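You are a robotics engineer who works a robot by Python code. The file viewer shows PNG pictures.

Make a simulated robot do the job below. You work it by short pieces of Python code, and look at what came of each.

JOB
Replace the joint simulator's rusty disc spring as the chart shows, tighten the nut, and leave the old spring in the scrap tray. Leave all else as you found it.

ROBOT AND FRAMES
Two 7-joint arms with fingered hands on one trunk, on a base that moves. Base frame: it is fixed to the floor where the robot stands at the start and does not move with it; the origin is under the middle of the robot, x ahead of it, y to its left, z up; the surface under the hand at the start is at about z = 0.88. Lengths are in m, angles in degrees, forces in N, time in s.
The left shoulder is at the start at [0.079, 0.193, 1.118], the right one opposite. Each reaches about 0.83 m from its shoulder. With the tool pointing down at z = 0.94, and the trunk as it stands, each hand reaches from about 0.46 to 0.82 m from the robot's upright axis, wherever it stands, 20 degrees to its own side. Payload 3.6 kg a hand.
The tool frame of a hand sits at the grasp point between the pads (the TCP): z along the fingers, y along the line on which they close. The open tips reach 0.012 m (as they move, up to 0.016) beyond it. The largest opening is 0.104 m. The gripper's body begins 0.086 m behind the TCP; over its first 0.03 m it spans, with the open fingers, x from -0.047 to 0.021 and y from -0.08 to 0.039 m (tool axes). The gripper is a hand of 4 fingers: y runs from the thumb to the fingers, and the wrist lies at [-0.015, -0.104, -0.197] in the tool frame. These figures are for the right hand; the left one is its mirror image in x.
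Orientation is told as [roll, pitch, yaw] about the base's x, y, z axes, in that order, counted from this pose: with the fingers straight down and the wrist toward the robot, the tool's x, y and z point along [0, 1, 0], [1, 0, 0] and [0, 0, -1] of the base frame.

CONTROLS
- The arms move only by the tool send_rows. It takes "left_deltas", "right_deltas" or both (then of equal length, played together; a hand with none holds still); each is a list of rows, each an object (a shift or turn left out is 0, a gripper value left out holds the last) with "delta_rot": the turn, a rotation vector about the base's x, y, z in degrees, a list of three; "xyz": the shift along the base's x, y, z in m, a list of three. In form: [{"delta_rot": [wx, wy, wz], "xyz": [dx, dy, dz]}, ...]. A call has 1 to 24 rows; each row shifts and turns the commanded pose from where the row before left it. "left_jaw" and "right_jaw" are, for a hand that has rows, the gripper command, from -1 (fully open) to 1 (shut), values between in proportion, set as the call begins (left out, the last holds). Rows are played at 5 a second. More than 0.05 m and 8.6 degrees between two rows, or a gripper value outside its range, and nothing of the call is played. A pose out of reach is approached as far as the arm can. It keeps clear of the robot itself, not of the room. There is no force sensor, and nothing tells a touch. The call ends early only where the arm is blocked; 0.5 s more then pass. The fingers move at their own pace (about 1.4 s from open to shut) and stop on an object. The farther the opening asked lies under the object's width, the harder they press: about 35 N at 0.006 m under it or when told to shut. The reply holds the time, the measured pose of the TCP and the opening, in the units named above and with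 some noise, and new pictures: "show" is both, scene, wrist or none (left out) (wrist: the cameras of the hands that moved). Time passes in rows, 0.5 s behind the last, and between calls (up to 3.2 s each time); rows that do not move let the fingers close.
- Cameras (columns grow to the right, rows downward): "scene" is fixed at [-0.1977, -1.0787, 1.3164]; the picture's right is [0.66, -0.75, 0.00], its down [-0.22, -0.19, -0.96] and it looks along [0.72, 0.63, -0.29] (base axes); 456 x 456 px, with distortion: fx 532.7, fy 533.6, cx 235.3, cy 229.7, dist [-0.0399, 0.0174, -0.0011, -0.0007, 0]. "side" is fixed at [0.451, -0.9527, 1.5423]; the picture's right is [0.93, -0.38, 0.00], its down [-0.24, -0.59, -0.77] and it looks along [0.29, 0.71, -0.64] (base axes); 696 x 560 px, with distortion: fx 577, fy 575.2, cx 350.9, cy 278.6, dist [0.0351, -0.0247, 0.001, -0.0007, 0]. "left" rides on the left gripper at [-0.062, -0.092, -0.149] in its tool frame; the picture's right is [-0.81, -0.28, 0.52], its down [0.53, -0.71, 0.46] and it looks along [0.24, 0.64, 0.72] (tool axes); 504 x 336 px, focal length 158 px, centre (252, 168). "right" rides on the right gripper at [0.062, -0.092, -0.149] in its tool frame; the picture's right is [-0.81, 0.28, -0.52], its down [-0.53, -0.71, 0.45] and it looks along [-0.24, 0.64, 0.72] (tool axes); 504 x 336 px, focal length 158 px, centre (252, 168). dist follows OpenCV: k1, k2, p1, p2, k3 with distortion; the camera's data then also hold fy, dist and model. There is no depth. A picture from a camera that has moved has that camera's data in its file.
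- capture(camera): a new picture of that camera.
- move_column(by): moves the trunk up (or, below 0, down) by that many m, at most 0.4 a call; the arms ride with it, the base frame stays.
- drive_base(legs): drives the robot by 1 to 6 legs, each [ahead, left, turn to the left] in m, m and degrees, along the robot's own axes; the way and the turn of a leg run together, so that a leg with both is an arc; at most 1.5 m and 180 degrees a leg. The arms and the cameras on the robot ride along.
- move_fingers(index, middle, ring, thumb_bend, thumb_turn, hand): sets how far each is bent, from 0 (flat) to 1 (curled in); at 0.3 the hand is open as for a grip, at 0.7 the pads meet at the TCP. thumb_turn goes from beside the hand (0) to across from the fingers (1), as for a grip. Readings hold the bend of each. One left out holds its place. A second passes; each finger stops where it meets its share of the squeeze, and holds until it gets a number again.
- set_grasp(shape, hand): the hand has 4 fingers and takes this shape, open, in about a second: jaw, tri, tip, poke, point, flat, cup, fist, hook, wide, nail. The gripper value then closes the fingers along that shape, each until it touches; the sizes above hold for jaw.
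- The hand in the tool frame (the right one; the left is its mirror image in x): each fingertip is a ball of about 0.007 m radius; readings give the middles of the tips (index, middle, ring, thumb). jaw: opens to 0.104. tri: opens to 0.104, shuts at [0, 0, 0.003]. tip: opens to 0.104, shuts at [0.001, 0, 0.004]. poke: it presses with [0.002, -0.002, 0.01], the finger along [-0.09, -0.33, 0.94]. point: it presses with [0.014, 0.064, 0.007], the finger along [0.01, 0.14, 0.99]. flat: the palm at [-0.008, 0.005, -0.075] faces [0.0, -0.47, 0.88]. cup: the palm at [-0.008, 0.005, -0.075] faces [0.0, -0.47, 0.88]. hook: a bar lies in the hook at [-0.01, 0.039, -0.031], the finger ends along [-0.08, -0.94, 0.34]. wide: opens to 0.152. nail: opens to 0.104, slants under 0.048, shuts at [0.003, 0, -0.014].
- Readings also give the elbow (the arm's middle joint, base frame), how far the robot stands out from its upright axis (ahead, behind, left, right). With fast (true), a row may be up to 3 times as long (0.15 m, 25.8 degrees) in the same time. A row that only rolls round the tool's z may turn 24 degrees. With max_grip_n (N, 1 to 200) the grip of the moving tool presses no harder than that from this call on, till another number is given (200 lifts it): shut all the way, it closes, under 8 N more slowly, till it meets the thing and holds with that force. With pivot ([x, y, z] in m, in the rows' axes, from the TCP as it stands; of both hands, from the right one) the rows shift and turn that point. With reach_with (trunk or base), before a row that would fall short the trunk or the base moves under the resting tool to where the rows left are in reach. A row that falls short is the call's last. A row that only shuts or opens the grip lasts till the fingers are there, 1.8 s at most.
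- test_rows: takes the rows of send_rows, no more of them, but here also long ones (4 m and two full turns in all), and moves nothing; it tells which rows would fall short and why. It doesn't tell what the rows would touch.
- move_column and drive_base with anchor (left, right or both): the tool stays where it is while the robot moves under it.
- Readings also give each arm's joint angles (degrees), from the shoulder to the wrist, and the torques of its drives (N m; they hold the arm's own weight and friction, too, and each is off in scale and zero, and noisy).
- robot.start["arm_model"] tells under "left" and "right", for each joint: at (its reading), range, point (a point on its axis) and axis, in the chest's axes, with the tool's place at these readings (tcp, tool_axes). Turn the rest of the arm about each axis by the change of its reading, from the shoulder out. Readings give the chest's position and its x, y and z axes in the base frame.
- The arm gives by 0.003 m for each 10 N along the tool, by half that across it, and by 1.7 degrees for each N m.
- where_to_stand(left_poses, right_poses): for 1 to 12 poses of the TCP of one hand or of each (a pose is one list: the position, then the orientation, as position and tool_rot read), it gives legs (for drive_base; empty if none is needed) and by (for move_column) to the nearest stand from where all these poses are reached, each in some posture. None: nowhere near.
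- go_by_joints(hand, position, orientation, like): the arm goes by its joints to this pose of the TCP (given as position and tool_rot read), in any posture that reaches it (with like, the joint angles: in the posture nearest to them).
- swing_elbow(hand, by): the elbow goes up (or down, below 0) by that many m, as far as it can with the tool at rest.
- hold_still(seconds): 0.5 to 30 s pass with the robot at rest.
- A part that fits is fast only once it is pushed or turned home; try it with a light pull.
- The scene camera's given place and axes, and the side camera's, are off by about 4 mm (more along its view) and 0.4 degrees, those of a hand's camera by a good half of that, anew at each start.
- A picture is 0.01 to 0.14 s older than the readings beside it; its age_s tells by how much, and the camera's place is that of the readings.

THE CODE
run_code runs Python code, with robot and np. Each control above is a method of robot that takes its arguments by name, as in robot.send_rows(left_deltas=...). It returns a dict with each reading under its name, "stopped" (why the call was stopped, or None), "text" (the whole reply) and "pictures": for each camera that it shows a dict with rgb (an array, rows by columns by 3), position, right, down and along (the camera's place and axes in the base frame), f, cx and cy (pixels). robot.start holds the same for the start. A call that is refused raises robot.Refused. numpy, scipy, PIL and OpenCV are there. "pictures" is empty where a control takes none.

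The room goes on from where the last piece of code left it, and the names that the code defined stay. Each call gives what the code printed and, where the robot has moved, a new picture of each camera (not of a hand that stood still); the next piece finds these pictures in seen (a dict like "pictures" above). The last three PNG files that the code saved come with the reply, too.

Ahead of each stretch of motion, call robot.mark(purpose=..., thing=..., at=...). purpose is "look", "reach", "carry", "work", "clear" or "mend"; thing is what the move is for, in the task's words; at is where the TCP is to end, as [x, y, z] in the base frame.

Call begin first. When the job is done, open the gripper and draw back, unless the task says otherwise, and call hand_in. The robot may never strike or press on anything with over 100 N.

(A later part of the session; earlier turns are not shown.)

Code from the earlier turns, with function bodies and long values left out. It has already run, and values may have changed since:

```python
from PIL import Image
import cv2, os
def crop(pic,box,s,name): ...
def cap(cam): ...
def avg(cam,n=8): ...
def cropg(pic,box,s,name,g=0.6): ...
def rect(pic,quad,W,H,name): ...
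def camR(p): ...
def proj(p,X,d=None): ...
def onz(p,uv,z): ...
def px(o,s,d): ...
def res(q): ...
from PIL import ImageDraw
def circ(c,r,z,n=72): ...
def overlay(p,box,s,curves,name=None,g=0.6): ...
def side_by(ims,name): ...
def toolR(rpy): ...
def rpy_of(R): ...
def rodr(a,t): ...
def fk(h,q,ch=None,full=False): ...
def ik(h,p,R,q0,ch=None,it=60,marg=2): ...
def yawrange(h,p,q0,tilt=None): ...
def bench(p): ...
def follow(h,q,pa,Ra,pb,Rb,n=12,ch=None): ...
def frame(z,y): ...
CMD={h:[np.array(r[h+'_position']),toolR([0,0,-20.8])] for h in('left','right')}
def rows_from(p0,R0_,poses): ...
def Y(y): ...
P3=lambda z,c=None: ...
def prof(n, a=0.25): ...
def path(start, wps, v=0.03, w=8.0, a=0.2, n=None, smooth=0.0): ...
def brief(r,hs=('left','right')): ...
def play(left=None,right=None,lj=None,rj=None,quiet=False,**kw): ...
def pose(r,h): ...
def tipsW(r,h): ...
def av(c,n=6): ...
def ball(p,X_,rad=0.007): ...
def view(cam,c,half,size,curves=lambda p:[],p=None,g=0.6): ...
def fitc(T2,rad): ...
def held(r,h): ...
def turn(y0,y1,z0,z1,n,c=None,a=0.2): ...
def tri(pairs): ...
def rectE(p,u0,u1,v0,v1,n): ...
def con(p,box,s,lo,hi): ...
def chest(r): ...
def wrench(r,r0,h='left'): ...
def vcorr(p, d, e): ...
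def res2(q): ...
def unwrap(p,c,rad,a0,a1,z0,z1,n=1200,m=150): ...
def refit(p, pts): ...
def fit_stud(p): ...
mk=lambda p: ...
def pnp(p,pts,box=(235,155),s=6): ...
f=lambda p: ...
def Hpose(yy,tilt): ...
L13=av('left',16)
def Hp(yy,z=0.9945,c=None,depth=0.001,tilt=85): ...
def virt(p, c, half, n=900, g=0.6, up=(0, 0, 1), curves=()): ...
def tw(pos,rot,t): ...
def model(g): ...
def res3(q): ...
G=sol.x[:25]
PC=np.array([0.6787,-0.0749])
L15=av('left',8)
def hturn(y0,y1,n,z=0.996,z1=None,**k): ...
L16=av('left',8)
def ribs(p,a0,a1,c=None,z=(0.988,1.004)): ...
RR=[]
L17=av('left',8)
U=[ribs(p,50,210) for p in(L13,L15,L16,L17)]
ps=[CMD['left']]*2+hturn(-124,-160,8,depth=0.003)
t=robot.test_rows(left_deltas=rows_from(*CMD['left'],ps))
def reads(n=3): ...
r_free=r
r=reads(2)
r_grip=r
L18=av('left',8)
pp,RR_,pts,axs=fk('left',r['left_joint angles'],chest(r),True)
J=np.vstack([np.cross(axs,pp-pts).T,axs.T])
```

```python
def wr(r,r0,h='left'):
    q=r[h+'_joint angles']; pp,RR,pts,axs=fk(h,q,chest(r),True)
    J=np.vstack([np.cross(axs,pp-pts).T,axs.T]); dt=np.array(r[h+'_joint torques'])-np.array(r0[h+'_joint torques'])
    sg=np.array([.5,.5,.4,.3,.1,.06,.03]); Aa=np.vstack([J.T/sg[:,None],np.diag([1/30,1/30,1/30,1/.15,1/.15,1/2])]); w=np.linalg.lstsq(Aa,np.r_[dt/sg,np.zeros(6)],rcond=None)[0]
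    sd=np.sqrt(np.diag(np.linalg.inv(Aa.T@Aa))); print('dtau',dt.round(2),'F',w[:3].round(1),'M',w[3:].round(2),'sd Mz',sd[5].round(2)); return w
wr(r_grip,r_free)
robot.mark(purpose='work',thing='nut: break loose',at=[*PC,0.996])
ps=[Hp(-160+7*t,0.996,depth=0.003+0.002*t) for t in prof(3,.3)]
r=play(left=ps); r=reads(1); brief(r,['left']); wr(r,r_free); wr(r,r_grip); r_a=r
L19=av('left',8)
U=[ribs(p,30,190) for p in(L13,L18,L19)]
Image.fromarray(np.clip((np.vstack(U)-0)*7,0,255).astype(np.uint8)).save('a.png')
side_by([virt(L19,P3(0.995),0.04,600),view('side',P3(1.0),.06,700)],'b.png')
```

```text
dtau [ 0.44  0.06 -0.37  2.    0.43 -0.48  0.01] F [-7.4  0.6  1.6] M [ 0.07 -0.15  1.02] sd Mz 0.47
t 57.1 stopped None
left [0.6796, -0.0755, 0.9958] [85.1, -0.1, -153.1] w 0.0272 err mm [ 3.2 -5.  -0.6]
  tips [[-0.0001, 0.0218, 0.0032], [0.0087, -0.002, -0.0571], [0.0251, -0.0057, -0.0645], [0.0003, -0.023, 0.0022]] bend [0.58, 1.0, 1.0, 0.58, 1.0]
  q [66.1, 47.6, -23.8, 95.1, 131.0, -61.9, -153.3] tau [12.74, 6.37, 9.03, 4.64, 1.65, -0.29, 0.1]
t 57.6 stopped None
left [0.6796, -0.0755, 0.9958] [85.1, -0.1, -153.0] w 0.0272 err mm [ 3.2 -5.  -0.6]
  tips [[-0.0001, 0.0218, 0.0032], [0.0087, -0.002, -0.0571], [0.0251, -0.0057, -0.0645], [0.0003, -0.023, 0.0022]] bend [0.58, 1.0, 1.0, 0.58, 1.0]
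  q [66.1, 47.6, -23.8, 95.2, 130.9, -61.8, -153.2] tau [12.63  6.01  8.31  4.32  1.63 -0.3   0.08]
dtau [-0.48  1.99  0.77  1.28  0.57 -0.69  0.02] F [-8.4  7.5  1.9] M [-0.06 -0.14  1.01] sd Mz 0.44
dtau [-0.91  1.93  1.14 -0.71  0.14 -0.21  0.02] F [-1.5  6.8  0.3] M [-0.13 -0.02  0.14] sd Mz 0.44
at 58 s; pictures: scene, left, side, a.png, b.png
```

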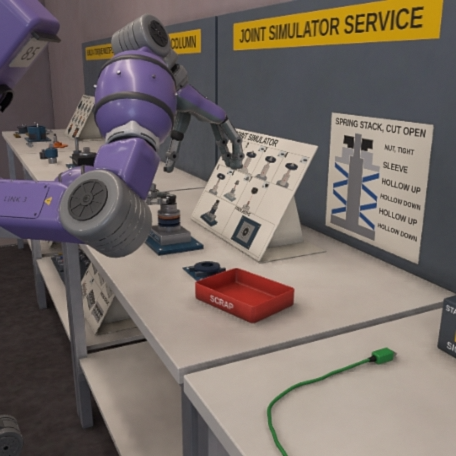

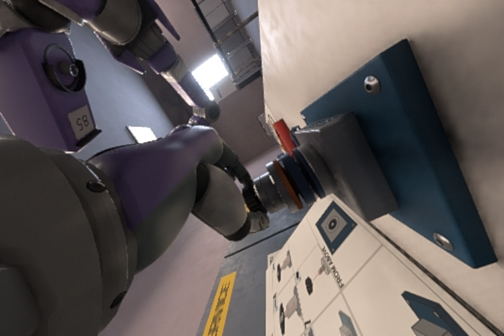

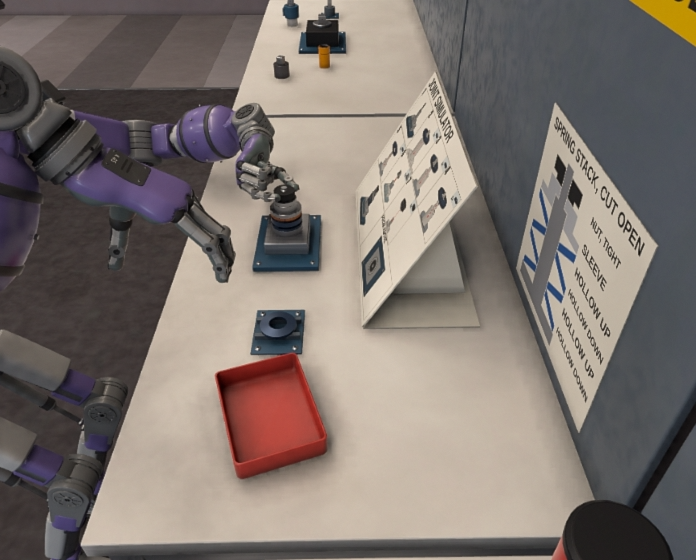

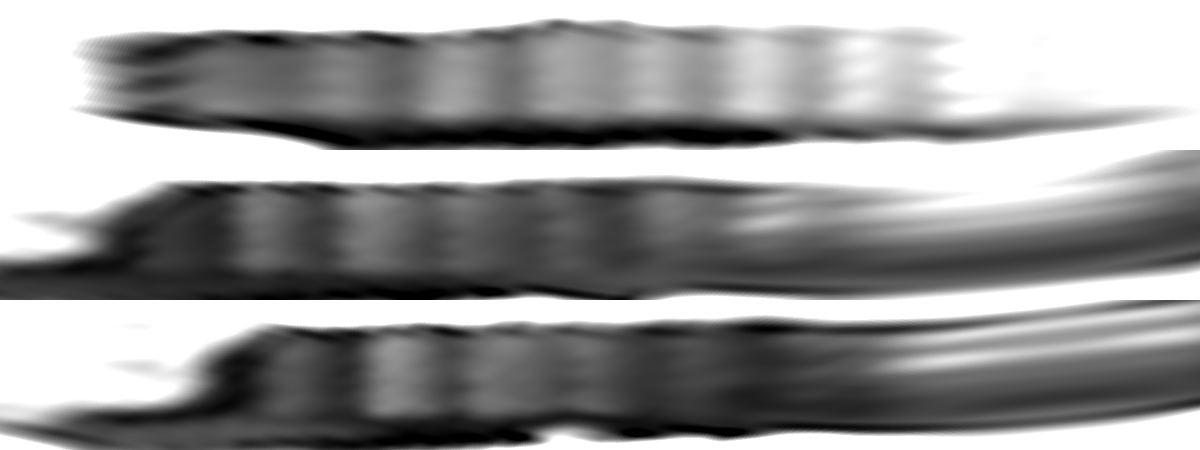

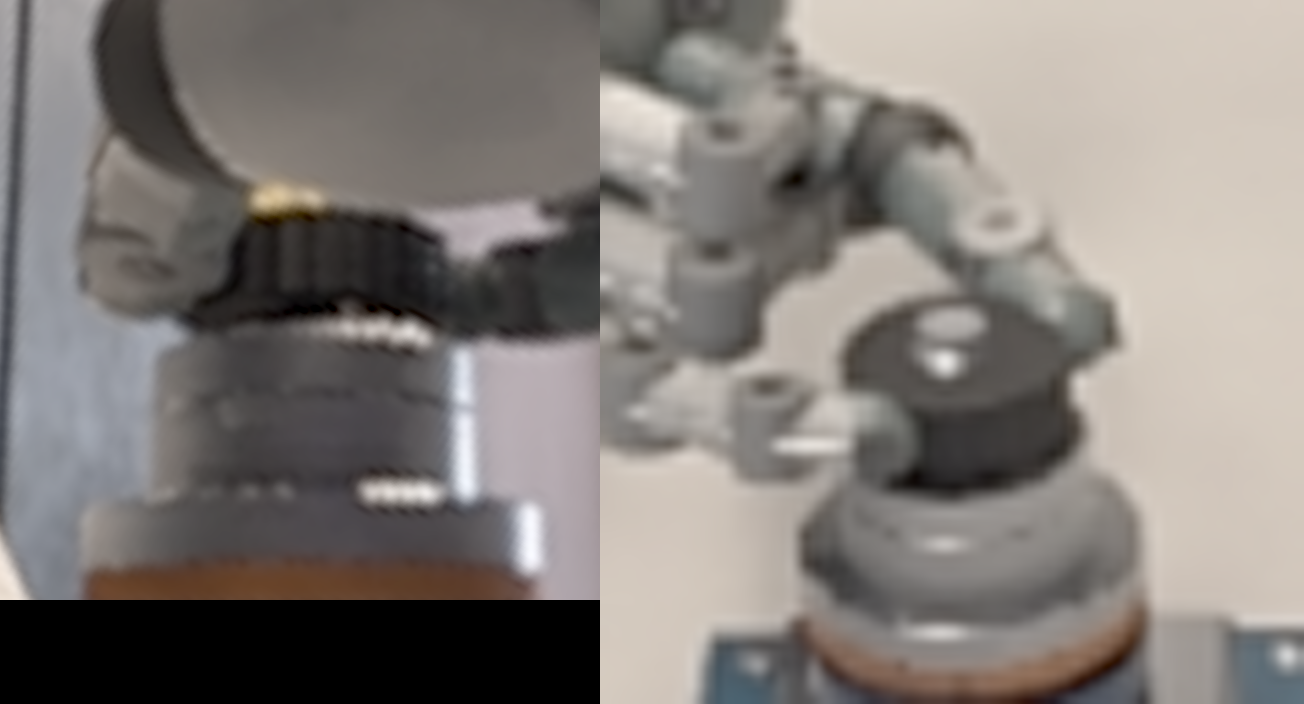

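```python
ps=[Hp(-153-9*t,0.996,depth=0.005) for t in prof(4,.3)]
r=play(left=ps); wr(r,r_free); wr(r,r_a); r_b=r
L20=av('left',8)
side_by([virt(p,P3(0.985,G),0.03,480) for p in(L18,L19,L20)],'b.png')
U=[ribs(p,30,190) for p in(L18,L19,L20)]
Image.fromarray(np.clip((np.vstack(U)-0)*7,0,255).astype(np.uint8)).save('a.png')
```

```text
t 58.7 stopped None
left [0.6804, -0.073, 0.9971] [84.9, -0.2, -161.6] w 0.0278 err mm [ 3.2 -2.8  0.7]
  tips [[-0.0005, 0.024, 0.0042], [0.0087, -0.002, -0.0571], [0.0251, -0.0057, -0.0645], [0.0004, -0.0209, 0.0016]] bend [0.57, 1.0, 1.0, 0.58, 1.0]
  q [72.0, 43.9, -25.4, 85.2, 133.2, -74.9, -156.9] tau [14.23, 5.75, 7.7, 4.68, 1.95, -0.49, 0.01]
dtau [ 1.12  1.73  0.16  1.64  0.89 -0.88 -0.05] F [-6.5  5.   3.1] M [ 0.   -0.11  0.45] sd Mz 0.48
dtau [ 1.6  -0.26 -0.61  0.36  0.32 -0.19 -0.07] F [ 2.4 -1.7  1.2] M [ 0.07  0.06 -0.89] sd Mz 0.48
at 59 s; pictures: scene, left, side, b.png, a.png
```

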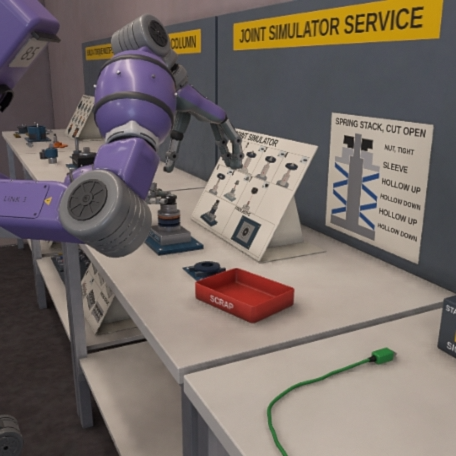

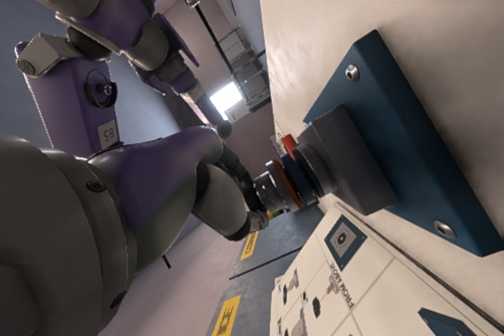

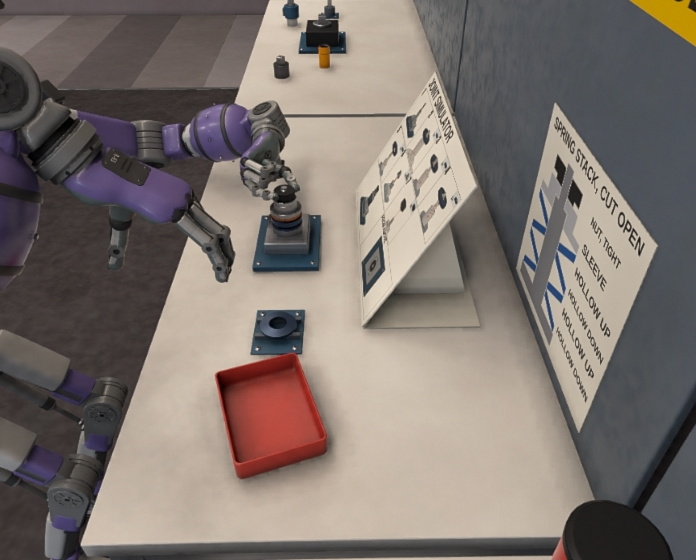

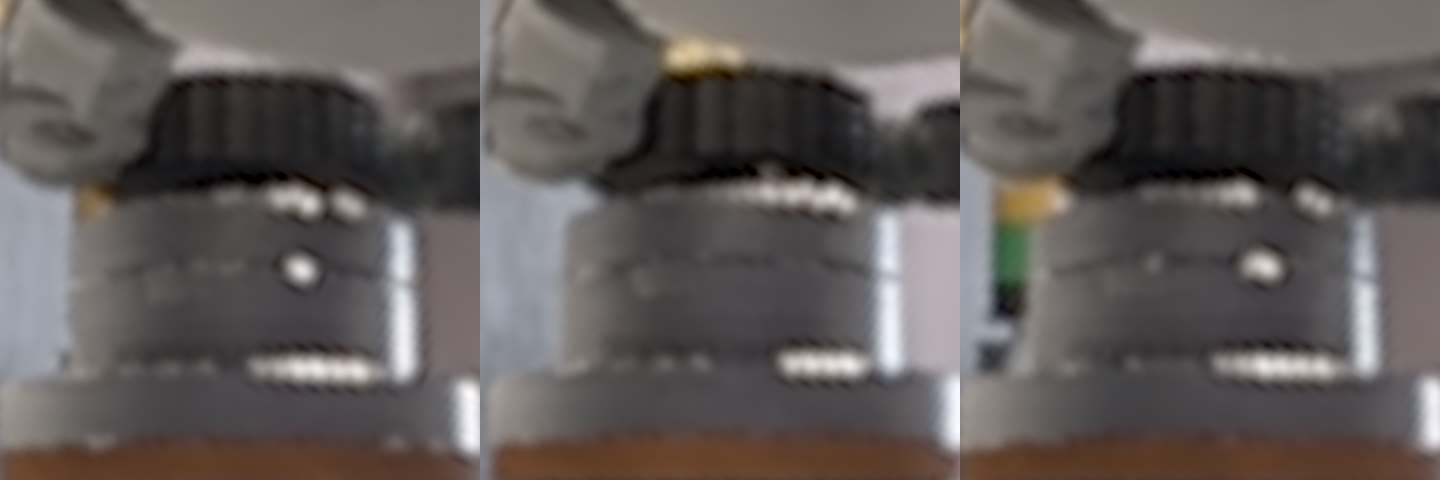

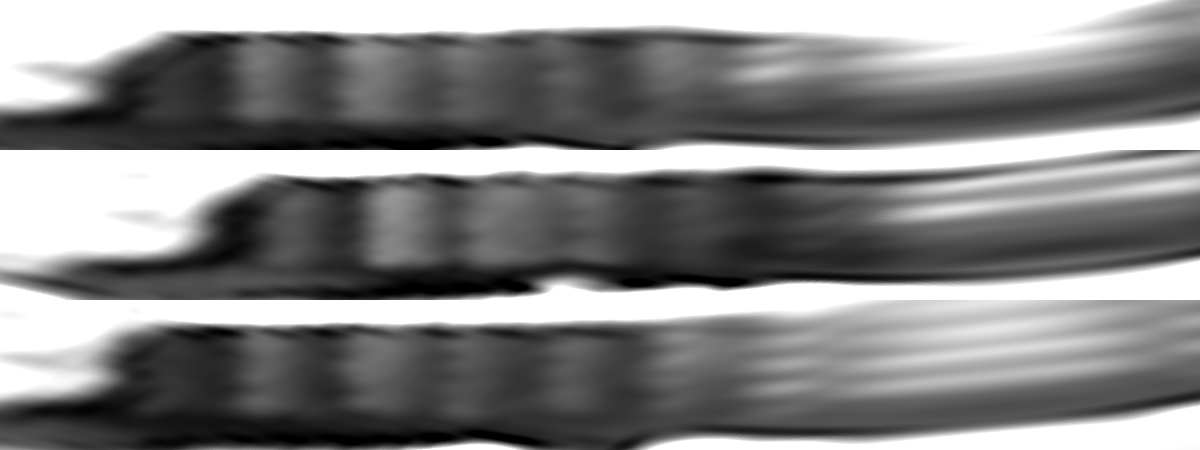

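```python
r=robot.move_fingers(index=0.8,thumb_bend=0.8,hand='left'); brief(r,['left']); wr(r,r_free); r_c=r
L21=av('left',8)
side_by([virt(L21,P3(0.995),0.04,600),view('side',P3(1.0),.06,700)],'b.png')
```

```text
t 59.8 stopped None
left [0.6786, -0.0701, 0.9994] [85.0, -0.4, -161.9] w 0.0327 err mm [1.4 0.1 3. ]
  tips [[-0.0083, 0.025, 0.0067], [0.0087, -0.002, -0.0571], [0.0248, -0.0039, -0.0662], [0.0002, -0.022, 0.0062]] bend [0.54, 1.0, 1.0, 0.69, 1.0]
  q [71.8, 44.3, -25.1, 85.3, 133.7, -75.3, -156.8] tau [12.91, 3.6, 5.71, 5.35, 1.08, -0.03, 0.08]
dtau [-0.2  -0.42 -1.83  2.31  0.02 -0.42  0.02] F [-8.8 -2.2 -0.3] M [ 0.1  -0.25  1.42] sd Mz 0.48
at 60 s; pictures: scene, left, side, b.png
```

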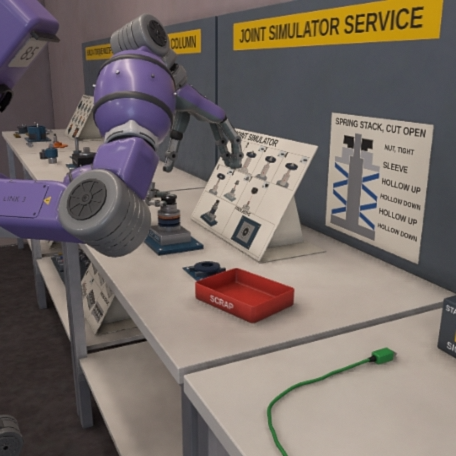

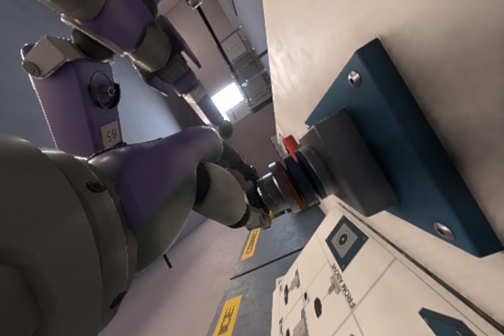

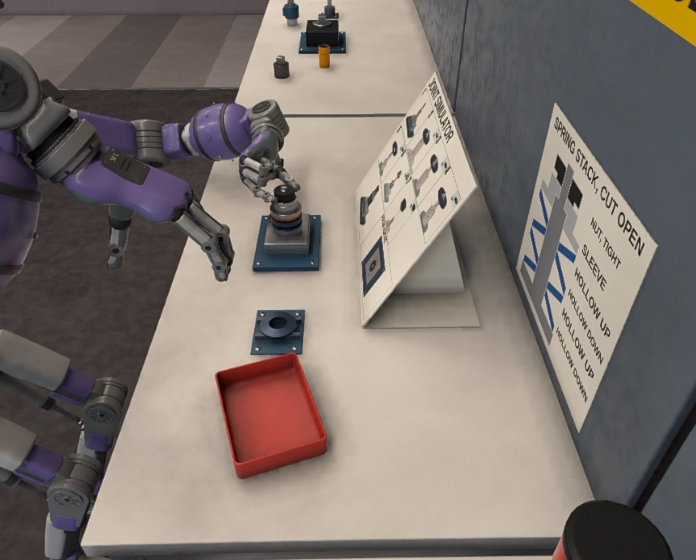

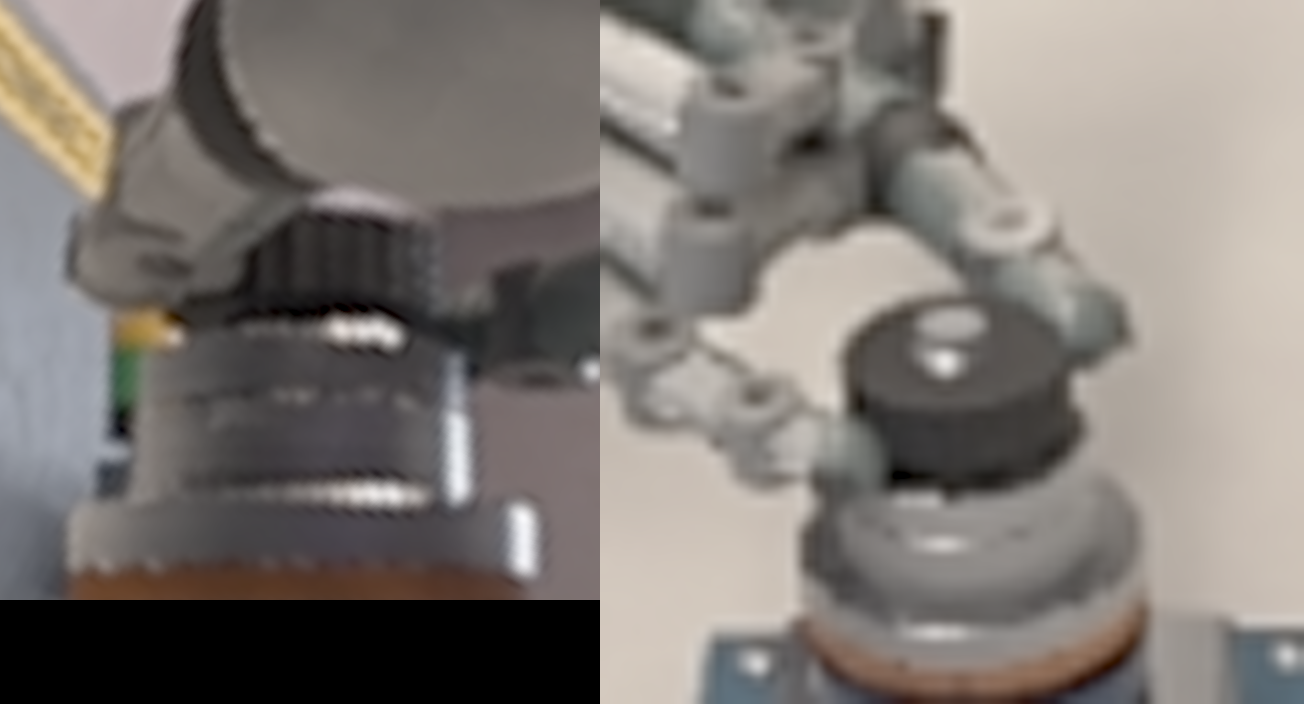

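```python
robot.mark(purpose='mend',thing='nut: index off the knurl, take it again and try the hold',at=[*PC,0.996])
r=play(left=[Hp(-160,0.996,depth=0.006)]*3,lj=-0.2); r=reads(1); r_free=r; brief(r,['left'])
r=play(left=[CMD['left']],lj=1,quiet=True); r=reads(1); brief(r,['left']); wr(r,r_free)
zt=CMD['left'][1][:,2]; p_start=np.array(r['left_position']); LL=[av('left',6)]
for dpt in(0.010,0.014):
    r=play(left=[Hp(-160,0.996,depth=dpt)],quiet=True); w=wr(r,r_free); LL.append(av('left',6))
    print(dpt,'moved along z mm',round(1000*(np.array(r['left_position'])-p_start)@zt,1),'Fz',round(w[:3]@zt,1),r['left_fingertips'][0],r['left_fingertips'][3],r['left_width'])
    if (np.array(r['left_position'])-p_start)@zt<-0.002: break
side_by([cropg(p,(235,160,315,240),6,None) for p in LL],'a.png')
```

```text
t 60.8 stopped None
left [0.6783, -0.0693, 0.9974] [84.9, -0.3, -160.0] w 0.0405 err mm [ 1.6 -0.   0.9]
  tips [[-0.0044, 0.0285, 0.0053], [0.0092, -0.0043, -0.0538], [0.0249, -0.0052, -0.0633], [0.0001, -0.0279, 0.0044]] bend [0.52, 0.98, 1.0, 0.57, 1.0]
  q [70.1, 45.1, -24.5, 87.9, 133.0, -72.5, -155.9] tau [14.07, 4.44, 7.24, 3.92, 1.14, 0.35, 0.07]
t 61.4 stopped None
left [0.677, -0.0707, 0.9974] [85.0, -0.2, -160.0] w 0.0645 err mm [ 0.3 -1.4  0.9]
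  tips [[0.0002, 0.0387, 0.0042], [0.0095, -0.0045, -0.0471], [0.0258, -0.0069, -0.0561], [-0.0001, -0.0399, 0.0032]] bend [0.45, 0.93, 0.95, 0.46, 1.0]
  q [70.2, 45.2, -24.4, 87.9, 133.0, -72.4, -155.9] tau [13.86  4.78  7.14  3.49  1.09  0.36  0.08]
t 64.0 stopped None
left [0.678, -0.0695, 0.9976] [84.8, -0.2, -159.9] w 0.0273 err mm [ 1.3 -0.2  1.1]
  tips [[-0.0001, 0.0224, 0.0038], [0.0082, -0.0029, -0.0554], [0.0246, -0.0063, -0.0642], [-0.0004, -0.0221, 0.002]] bend [0.57, 0.99, 1.0, 0.57, 1.0]
  q [70.3, 45.1, -24.5, 87.8, 133.0, -72.6, -155.9] tau [13.81  4.3   6.93  5.2   1.62  0.06  0.03]
dtau [-0.05 -0.48 -0.21  1.71  0.53 -0.3  -0.05] F [-5.9 -0.4  1.5] M [-0.06 -0.13  0.81] sd Mz 0.47
dtau [-0.82  0.48  0.64  0.42  0.37 -0.84  0.04] F [-3.1  4.3  0.4] M [-0.06 -0.   -0.08] sd Mz 0.47
0.01 moved along z mm -0.5 Fz -5.1 [-0.0001, 0.0224, 0.0038] [-0.0004, -0.0221, 0.002] 0.0267
dtau [-1.19  2.96  1.62  1.38  0.81 -1.29  0.13] F [-12.1  11.8   2.3] M [-0.08 -0.15  1.53] sd Mz 0.47
0.014 moved along z mm -1.7 Fz -15.4 [-0.0001, 0.0224, 0.0038] [-0.0001, -0.0221, 0.0036] 0.0265
at 65 s; pictures: scene, left, side, a.png
```

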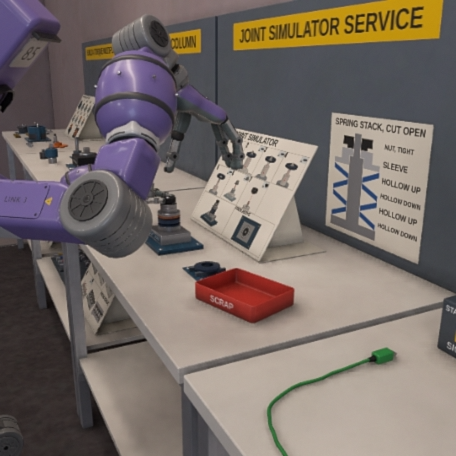

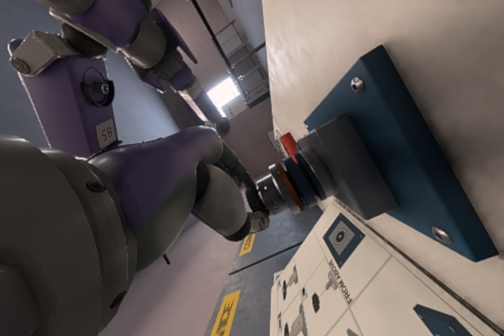

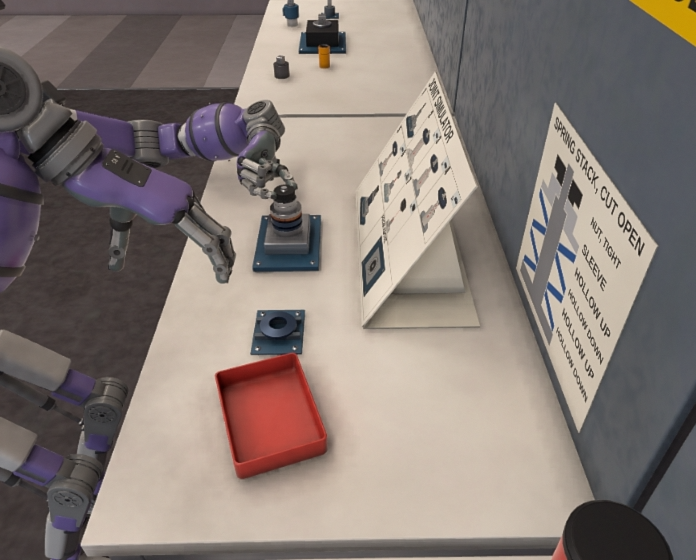

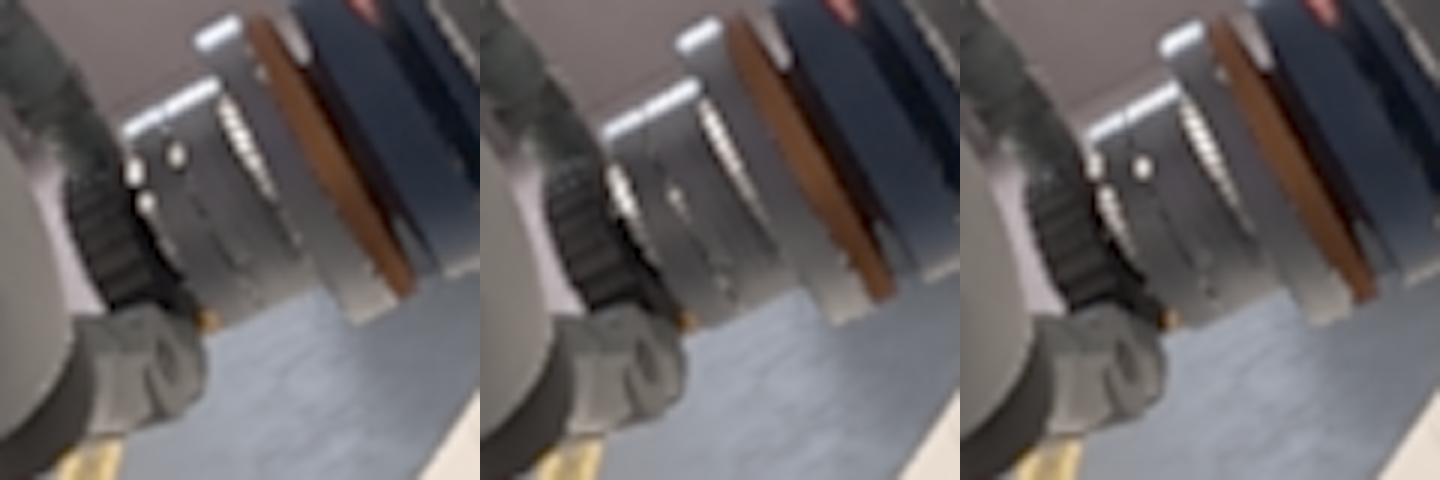

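```python
for dpt in(0.017,0.020,0.023):
    r=play(left=[Hp(-160,0.996,depth=dpt)],quiet=True); w=wr(r,r_free); LL.append(av('left',6))
    mv=(np.array(r['left_position'])-p_start)@zt
    print(dpt,'moved along z mm',round(1000*mv,1),'Fz',round(w[:3]@zt,1),r['left_fingertips'][0],r['left_fingertips'][3],r['left_width'])
    if mv<-0.0045: break
side_by([cropg(p,(235,160,315,240),6,None) for p in LL[-3:]],'a.png')
```

```text
dtau [-0.05 -3.85 -1.64  0.95 -0.53  1.24 -0.22] F [  2.3 -13.   -1.5] M [-0.01 -0.17  0.39] sd Mz 0.47
0.017 moved along z mm -18.7 Fz 13.1 [-0.0032, 0.0017, -0.0024] [0.0006, -0.0051, -0.0031] 0.0216
at 66 s; pictures: scene, right, left, side, a.png
```

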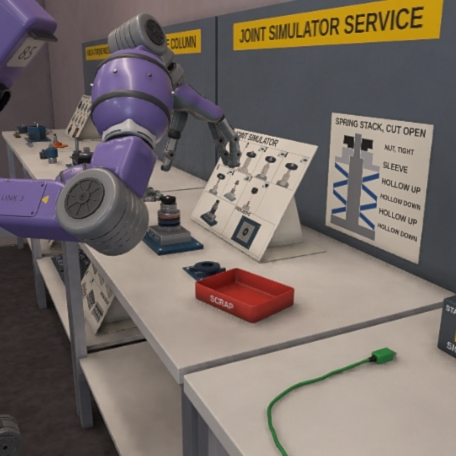

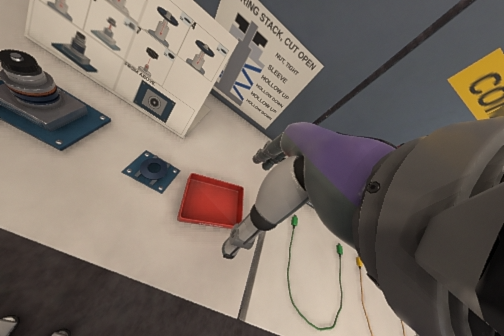

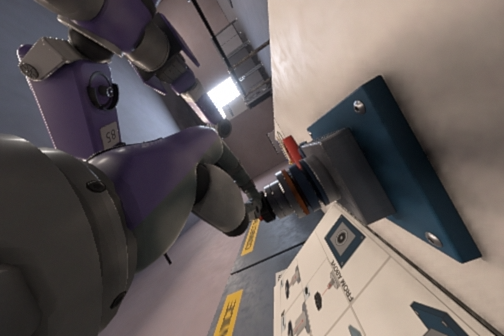

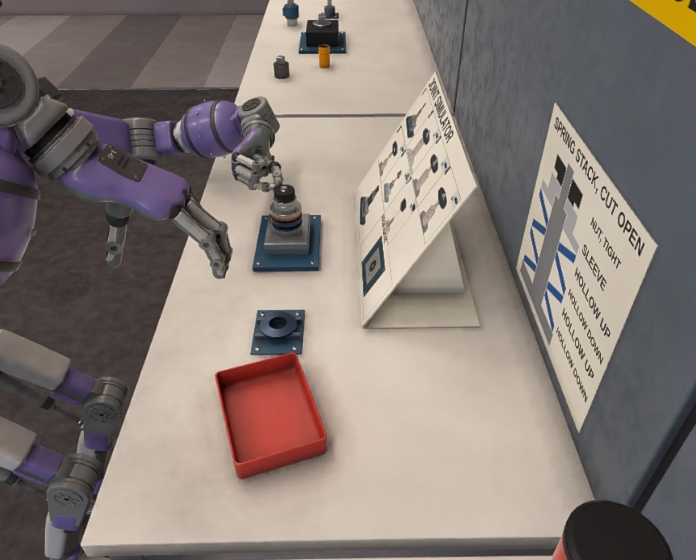

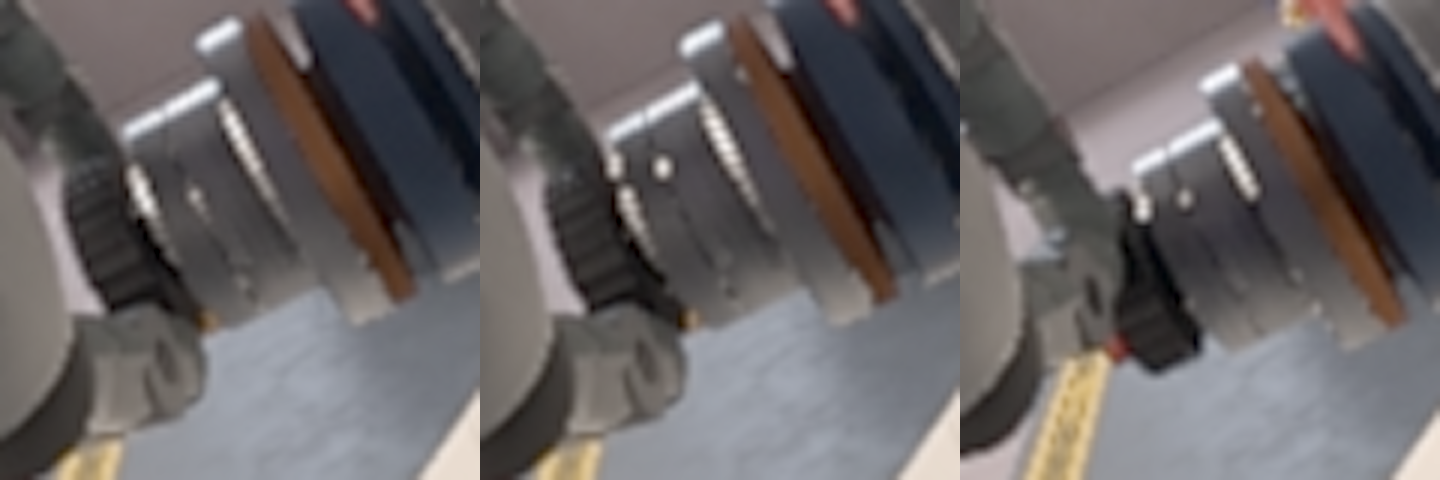

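```python
S=av('side',10); p_,R_=pose(r,'left'); Ln=av('left',10)
def planeview(p,p_,R_,x,box=(-0.06,0.06,-0.09,0.04),n=8000,g=0.6,marks=()):
    ys=np.arange(box[0],box[1],1/n); zs=np.arange(box[3],box[2],-1/n); yy,zz=np.meshgrid(ys,zs)
    Xw=np.stack([np.full(yy.size,x),yy.ravel(),zz.ravel()],1)@R_.T+p_
    uv=(proj(p,Xw)-.5).reshape(*yy.shape,2).astype(np.float32)
    im=Image.fromarray((255*(np.clip(cv2.remap(p['f32'],uv[...,0],uv[...,1],cv2.INTER_CUBIC),0,255)/255)**g).astype(np.uint8)); d=ImageDraw.Draw(im)
    for y in np.arange(-0.06,0.061,0.02):
        for z in np.arange(-0.08,0.041,0.02):
            a,b=(y-box[0])*n,(box[3]-z)*n; d.line([a-4,b,a+4,b],fill='red'); d.line([a,b-4,a,b+4],fill='red'); d.text((a+3,b+3),'%d,%d'%(round(y*1000),round(z*1000)),fill='blue')
    for m in marks:
        a,b=(m[1]-box[0])*n,(box[3]-m[2])*n; d.ellipse([a-.007*n,b-.007*n,a+.007*n,b+.007*n],outline='lime')
    return im
side_by([planeview(S,p_,R_,0.0087,n=6000,marks=r['left_fingertips'][1:2]),planeview(S,p_,R_,0.025,n=6000,marks=r['left_fingertips'][2:3])],'a.png')
planeview(Ln,p_,R_,0.0,n=7000,marks=r['left_fingertips']).save('b.png')
print(r['left_fingertips'],r['left_bend'])
```

```text
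[[-0.0032, 0.0017, -0.0024], [0.0081, -0.0024, -0.0568], [0.0249, -0.0045, -0.066], [0.0006, -0.0051, -0.0031]] [0.73, 1.0, 1.0, 0.63, 1.0]
at 66 s; pictures: a.png, b.png
```

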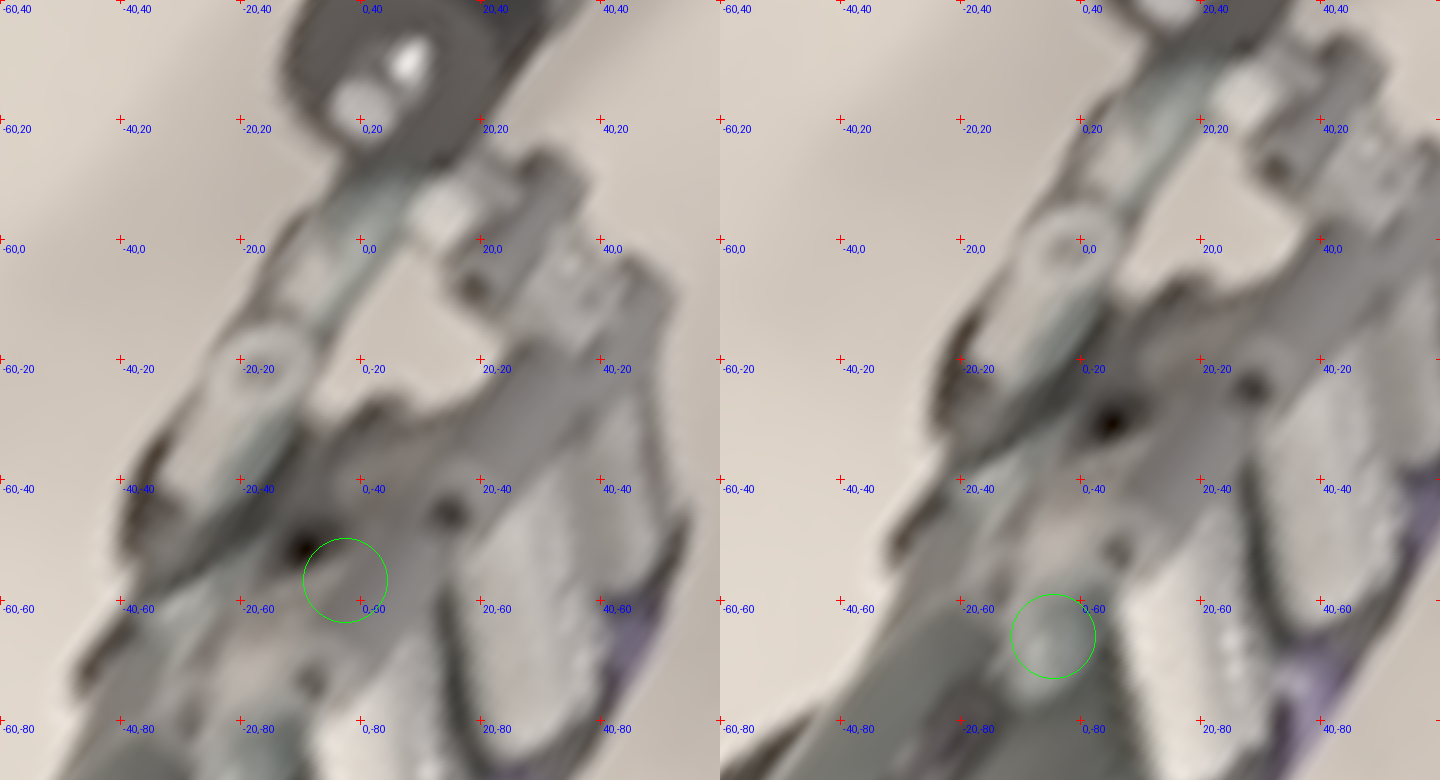

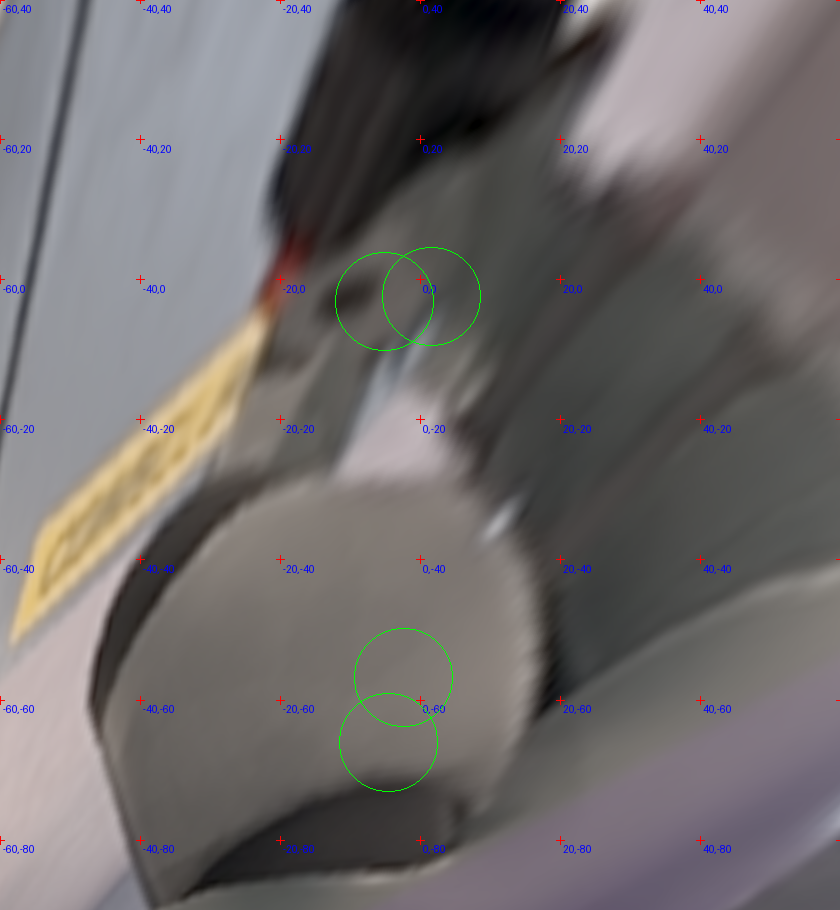

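```python
robot.mark(purpose='mend',thing='nut: take it deep in the hand for more torque',at=[*PC,0.9945])
def Cg(yy,d,z=0.9942,tilt=99): return Hp(yy,z,depth=-d,tilt=tilt)
ps=[CMD['left']]*3+path(CMD['left'],[Cg(-162,0.009)],v=0.006,w=3.5)
t=robot.test_rows(left_deltas=rows_from(*CMD['left'],ps+[Cg(y,0.02) for y in range(-158,-129,4)])); print(t['text'])
qq=np.array(r['left_joint angles']); ch=chest(r)
for p_,R_ in [Cg(y,0.016) for y in range(-162,-120,6)]:
    qq,e=ik('left',p_,R_,qq,ch,marg=1); pts=fk('left',qq,ch,True)[2]; print(qq.round(),round(e,4),bench(pts[3]).round(2),bench(pts[5]).round(2))
r=play(left=ps,lj=-0.2); r_free=r
L22=av('left',8)
side_by([virt(L22,P3(0.995),0.04,600),view('side',P3(1.0),.06,700)],'b.png')
```

```text
every row is in reach
left fingertips at the last pose, as now bent (base frame): [[0.692, -0.089, 0.994], [0.651, -0.048, 0.997], [0.644, -0.041, 1.012], [0.695, -0.082, 0.998]]
[  68.   36.  -21.   80.  136.  -77. -171.] 0.0001 [0.34 0.41 0.92] [0.63 0.38 0.98]
[  64.   37.  -19.   86.  134.  -68. -170.] 0.0 [0.33 0.42 0.92] [0.6  0.38 0.98]
[  60.   39.  -17.   93.  132.  -60. -168.] 0.0 [0.31 0.43 0.91] [0.58 0.37 0.98]
[  56.   40.  -17.   99.  129.  -51. -166.] 0.0 [0.29 0.43 0.9 ] [0.56 0.36 0.98]
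[  53.   41.  -16.  104.  126.  -42. -164.] 0.0 [0.28 0.44 0.9 ] [0.54 0.35 0.98]
[  50.   43.  -18.  109.  121.  -33. -160.] 0.0001 [0.27 0.44 0.9 ] [0.53 0.34 0.98]
[  50.   46.  -21.  114.  115.  -22. -155.] 0.0 [0.26 0.45 0.91] [0.51 0.32 0.98]
t 68.6 stopped None
left [0.6811, -0.0818, 0.9979] [98.8, -0.2, -161.8] w 0.0627 err mm [-0.3  1.6  2.3]
  tips [[-0.0001, 0.0379, 0.0037], [0.0083, -0.0037, -0.0494], [0.0254, -0.0071, -0.0545], [0.0002, -0.0393, 0.0023]] bend [0.46, 0.94, 0.95, 0.45, 1.0]
  q [64.9, 31.9, -12.1, 80.9, 129.8, -80.9, -167.0] tau [13.45, 1.81, 4.0, 4.24, 0.41, 0.51, 0.03]
at 69 s; pictures: scene, left, side, b.png
```

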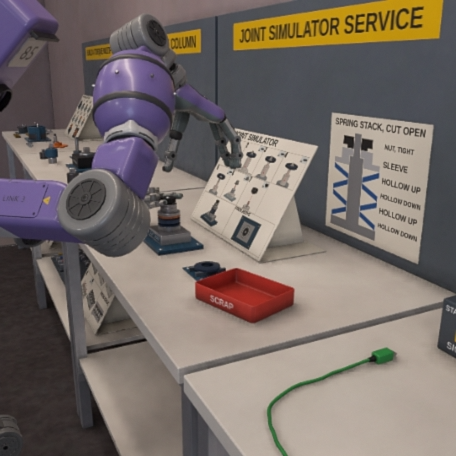

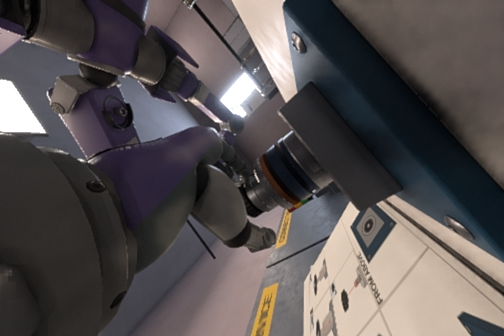

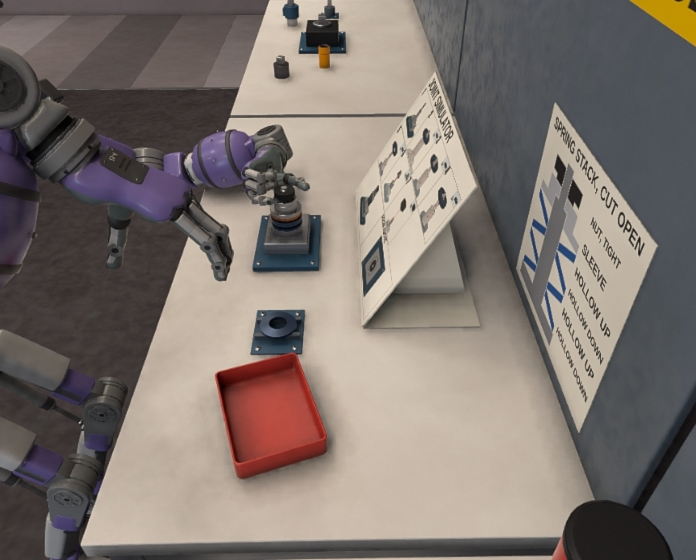

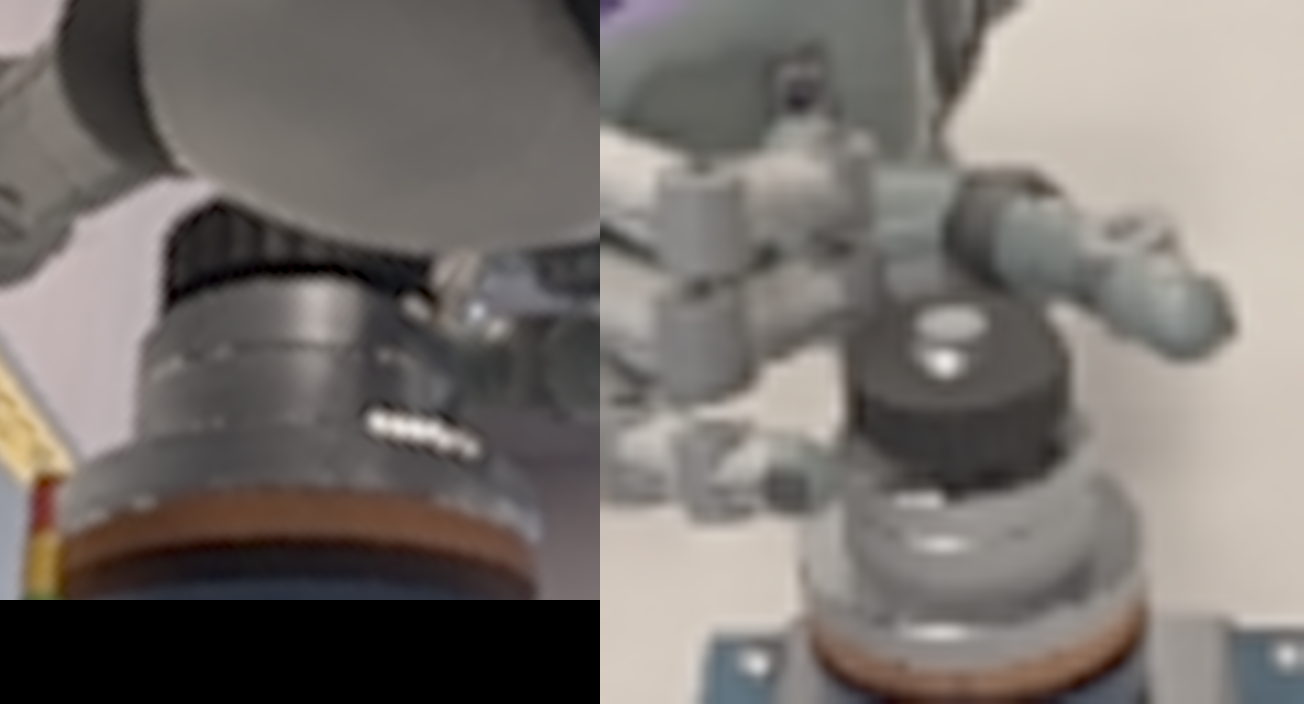

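```python
print(r['left_elbow'],bench(np.array(r['left_elbow'])))
pp,RR_,pts,axs=fk('left',r['left_joint angles'],chest(r),True); print([bench(x).round(3) for x in pts])
S=av('side',6)
wrist=pts[5]; fa=(pts[4]-wrist); fa/=np.linalg.norm(fa); print(fa)
overlay(S,(130,100,330,240),6,[ball(S,wrist+fa*d,0.06) for d in(0.0,0.08,0.11,0.14)]+[pts[3][None],pts[4][None]],'a.png',g=0.8)
for d in(0.08,0.11,0.14): print(d,bench(wrist+fa*d))
```

```text
[0.4631, 0.2466, 0.9082] [0.3419 0.398  0.9082]
[array([0.17 , 0.168, 1.117]), array([0.17 , 0.236, 1.117]), array([0.213, 0.286, 1.051]), array([0.34 , 0.397, 0.909]), array([0.436, 0.406, 0.916]), array([0.62 , 0.389, 0.98 ]), array([0.622, 0.334, 0.987])]
[-0.8463  0.421  -0.3263]
0.08 [0.5446 0.3958 0.9542]
0.11 [0.5164 0.3983 0.9444]
0.14 [0.4882 0.4009 0.9347]
at 69 s; pictures: a.png
```

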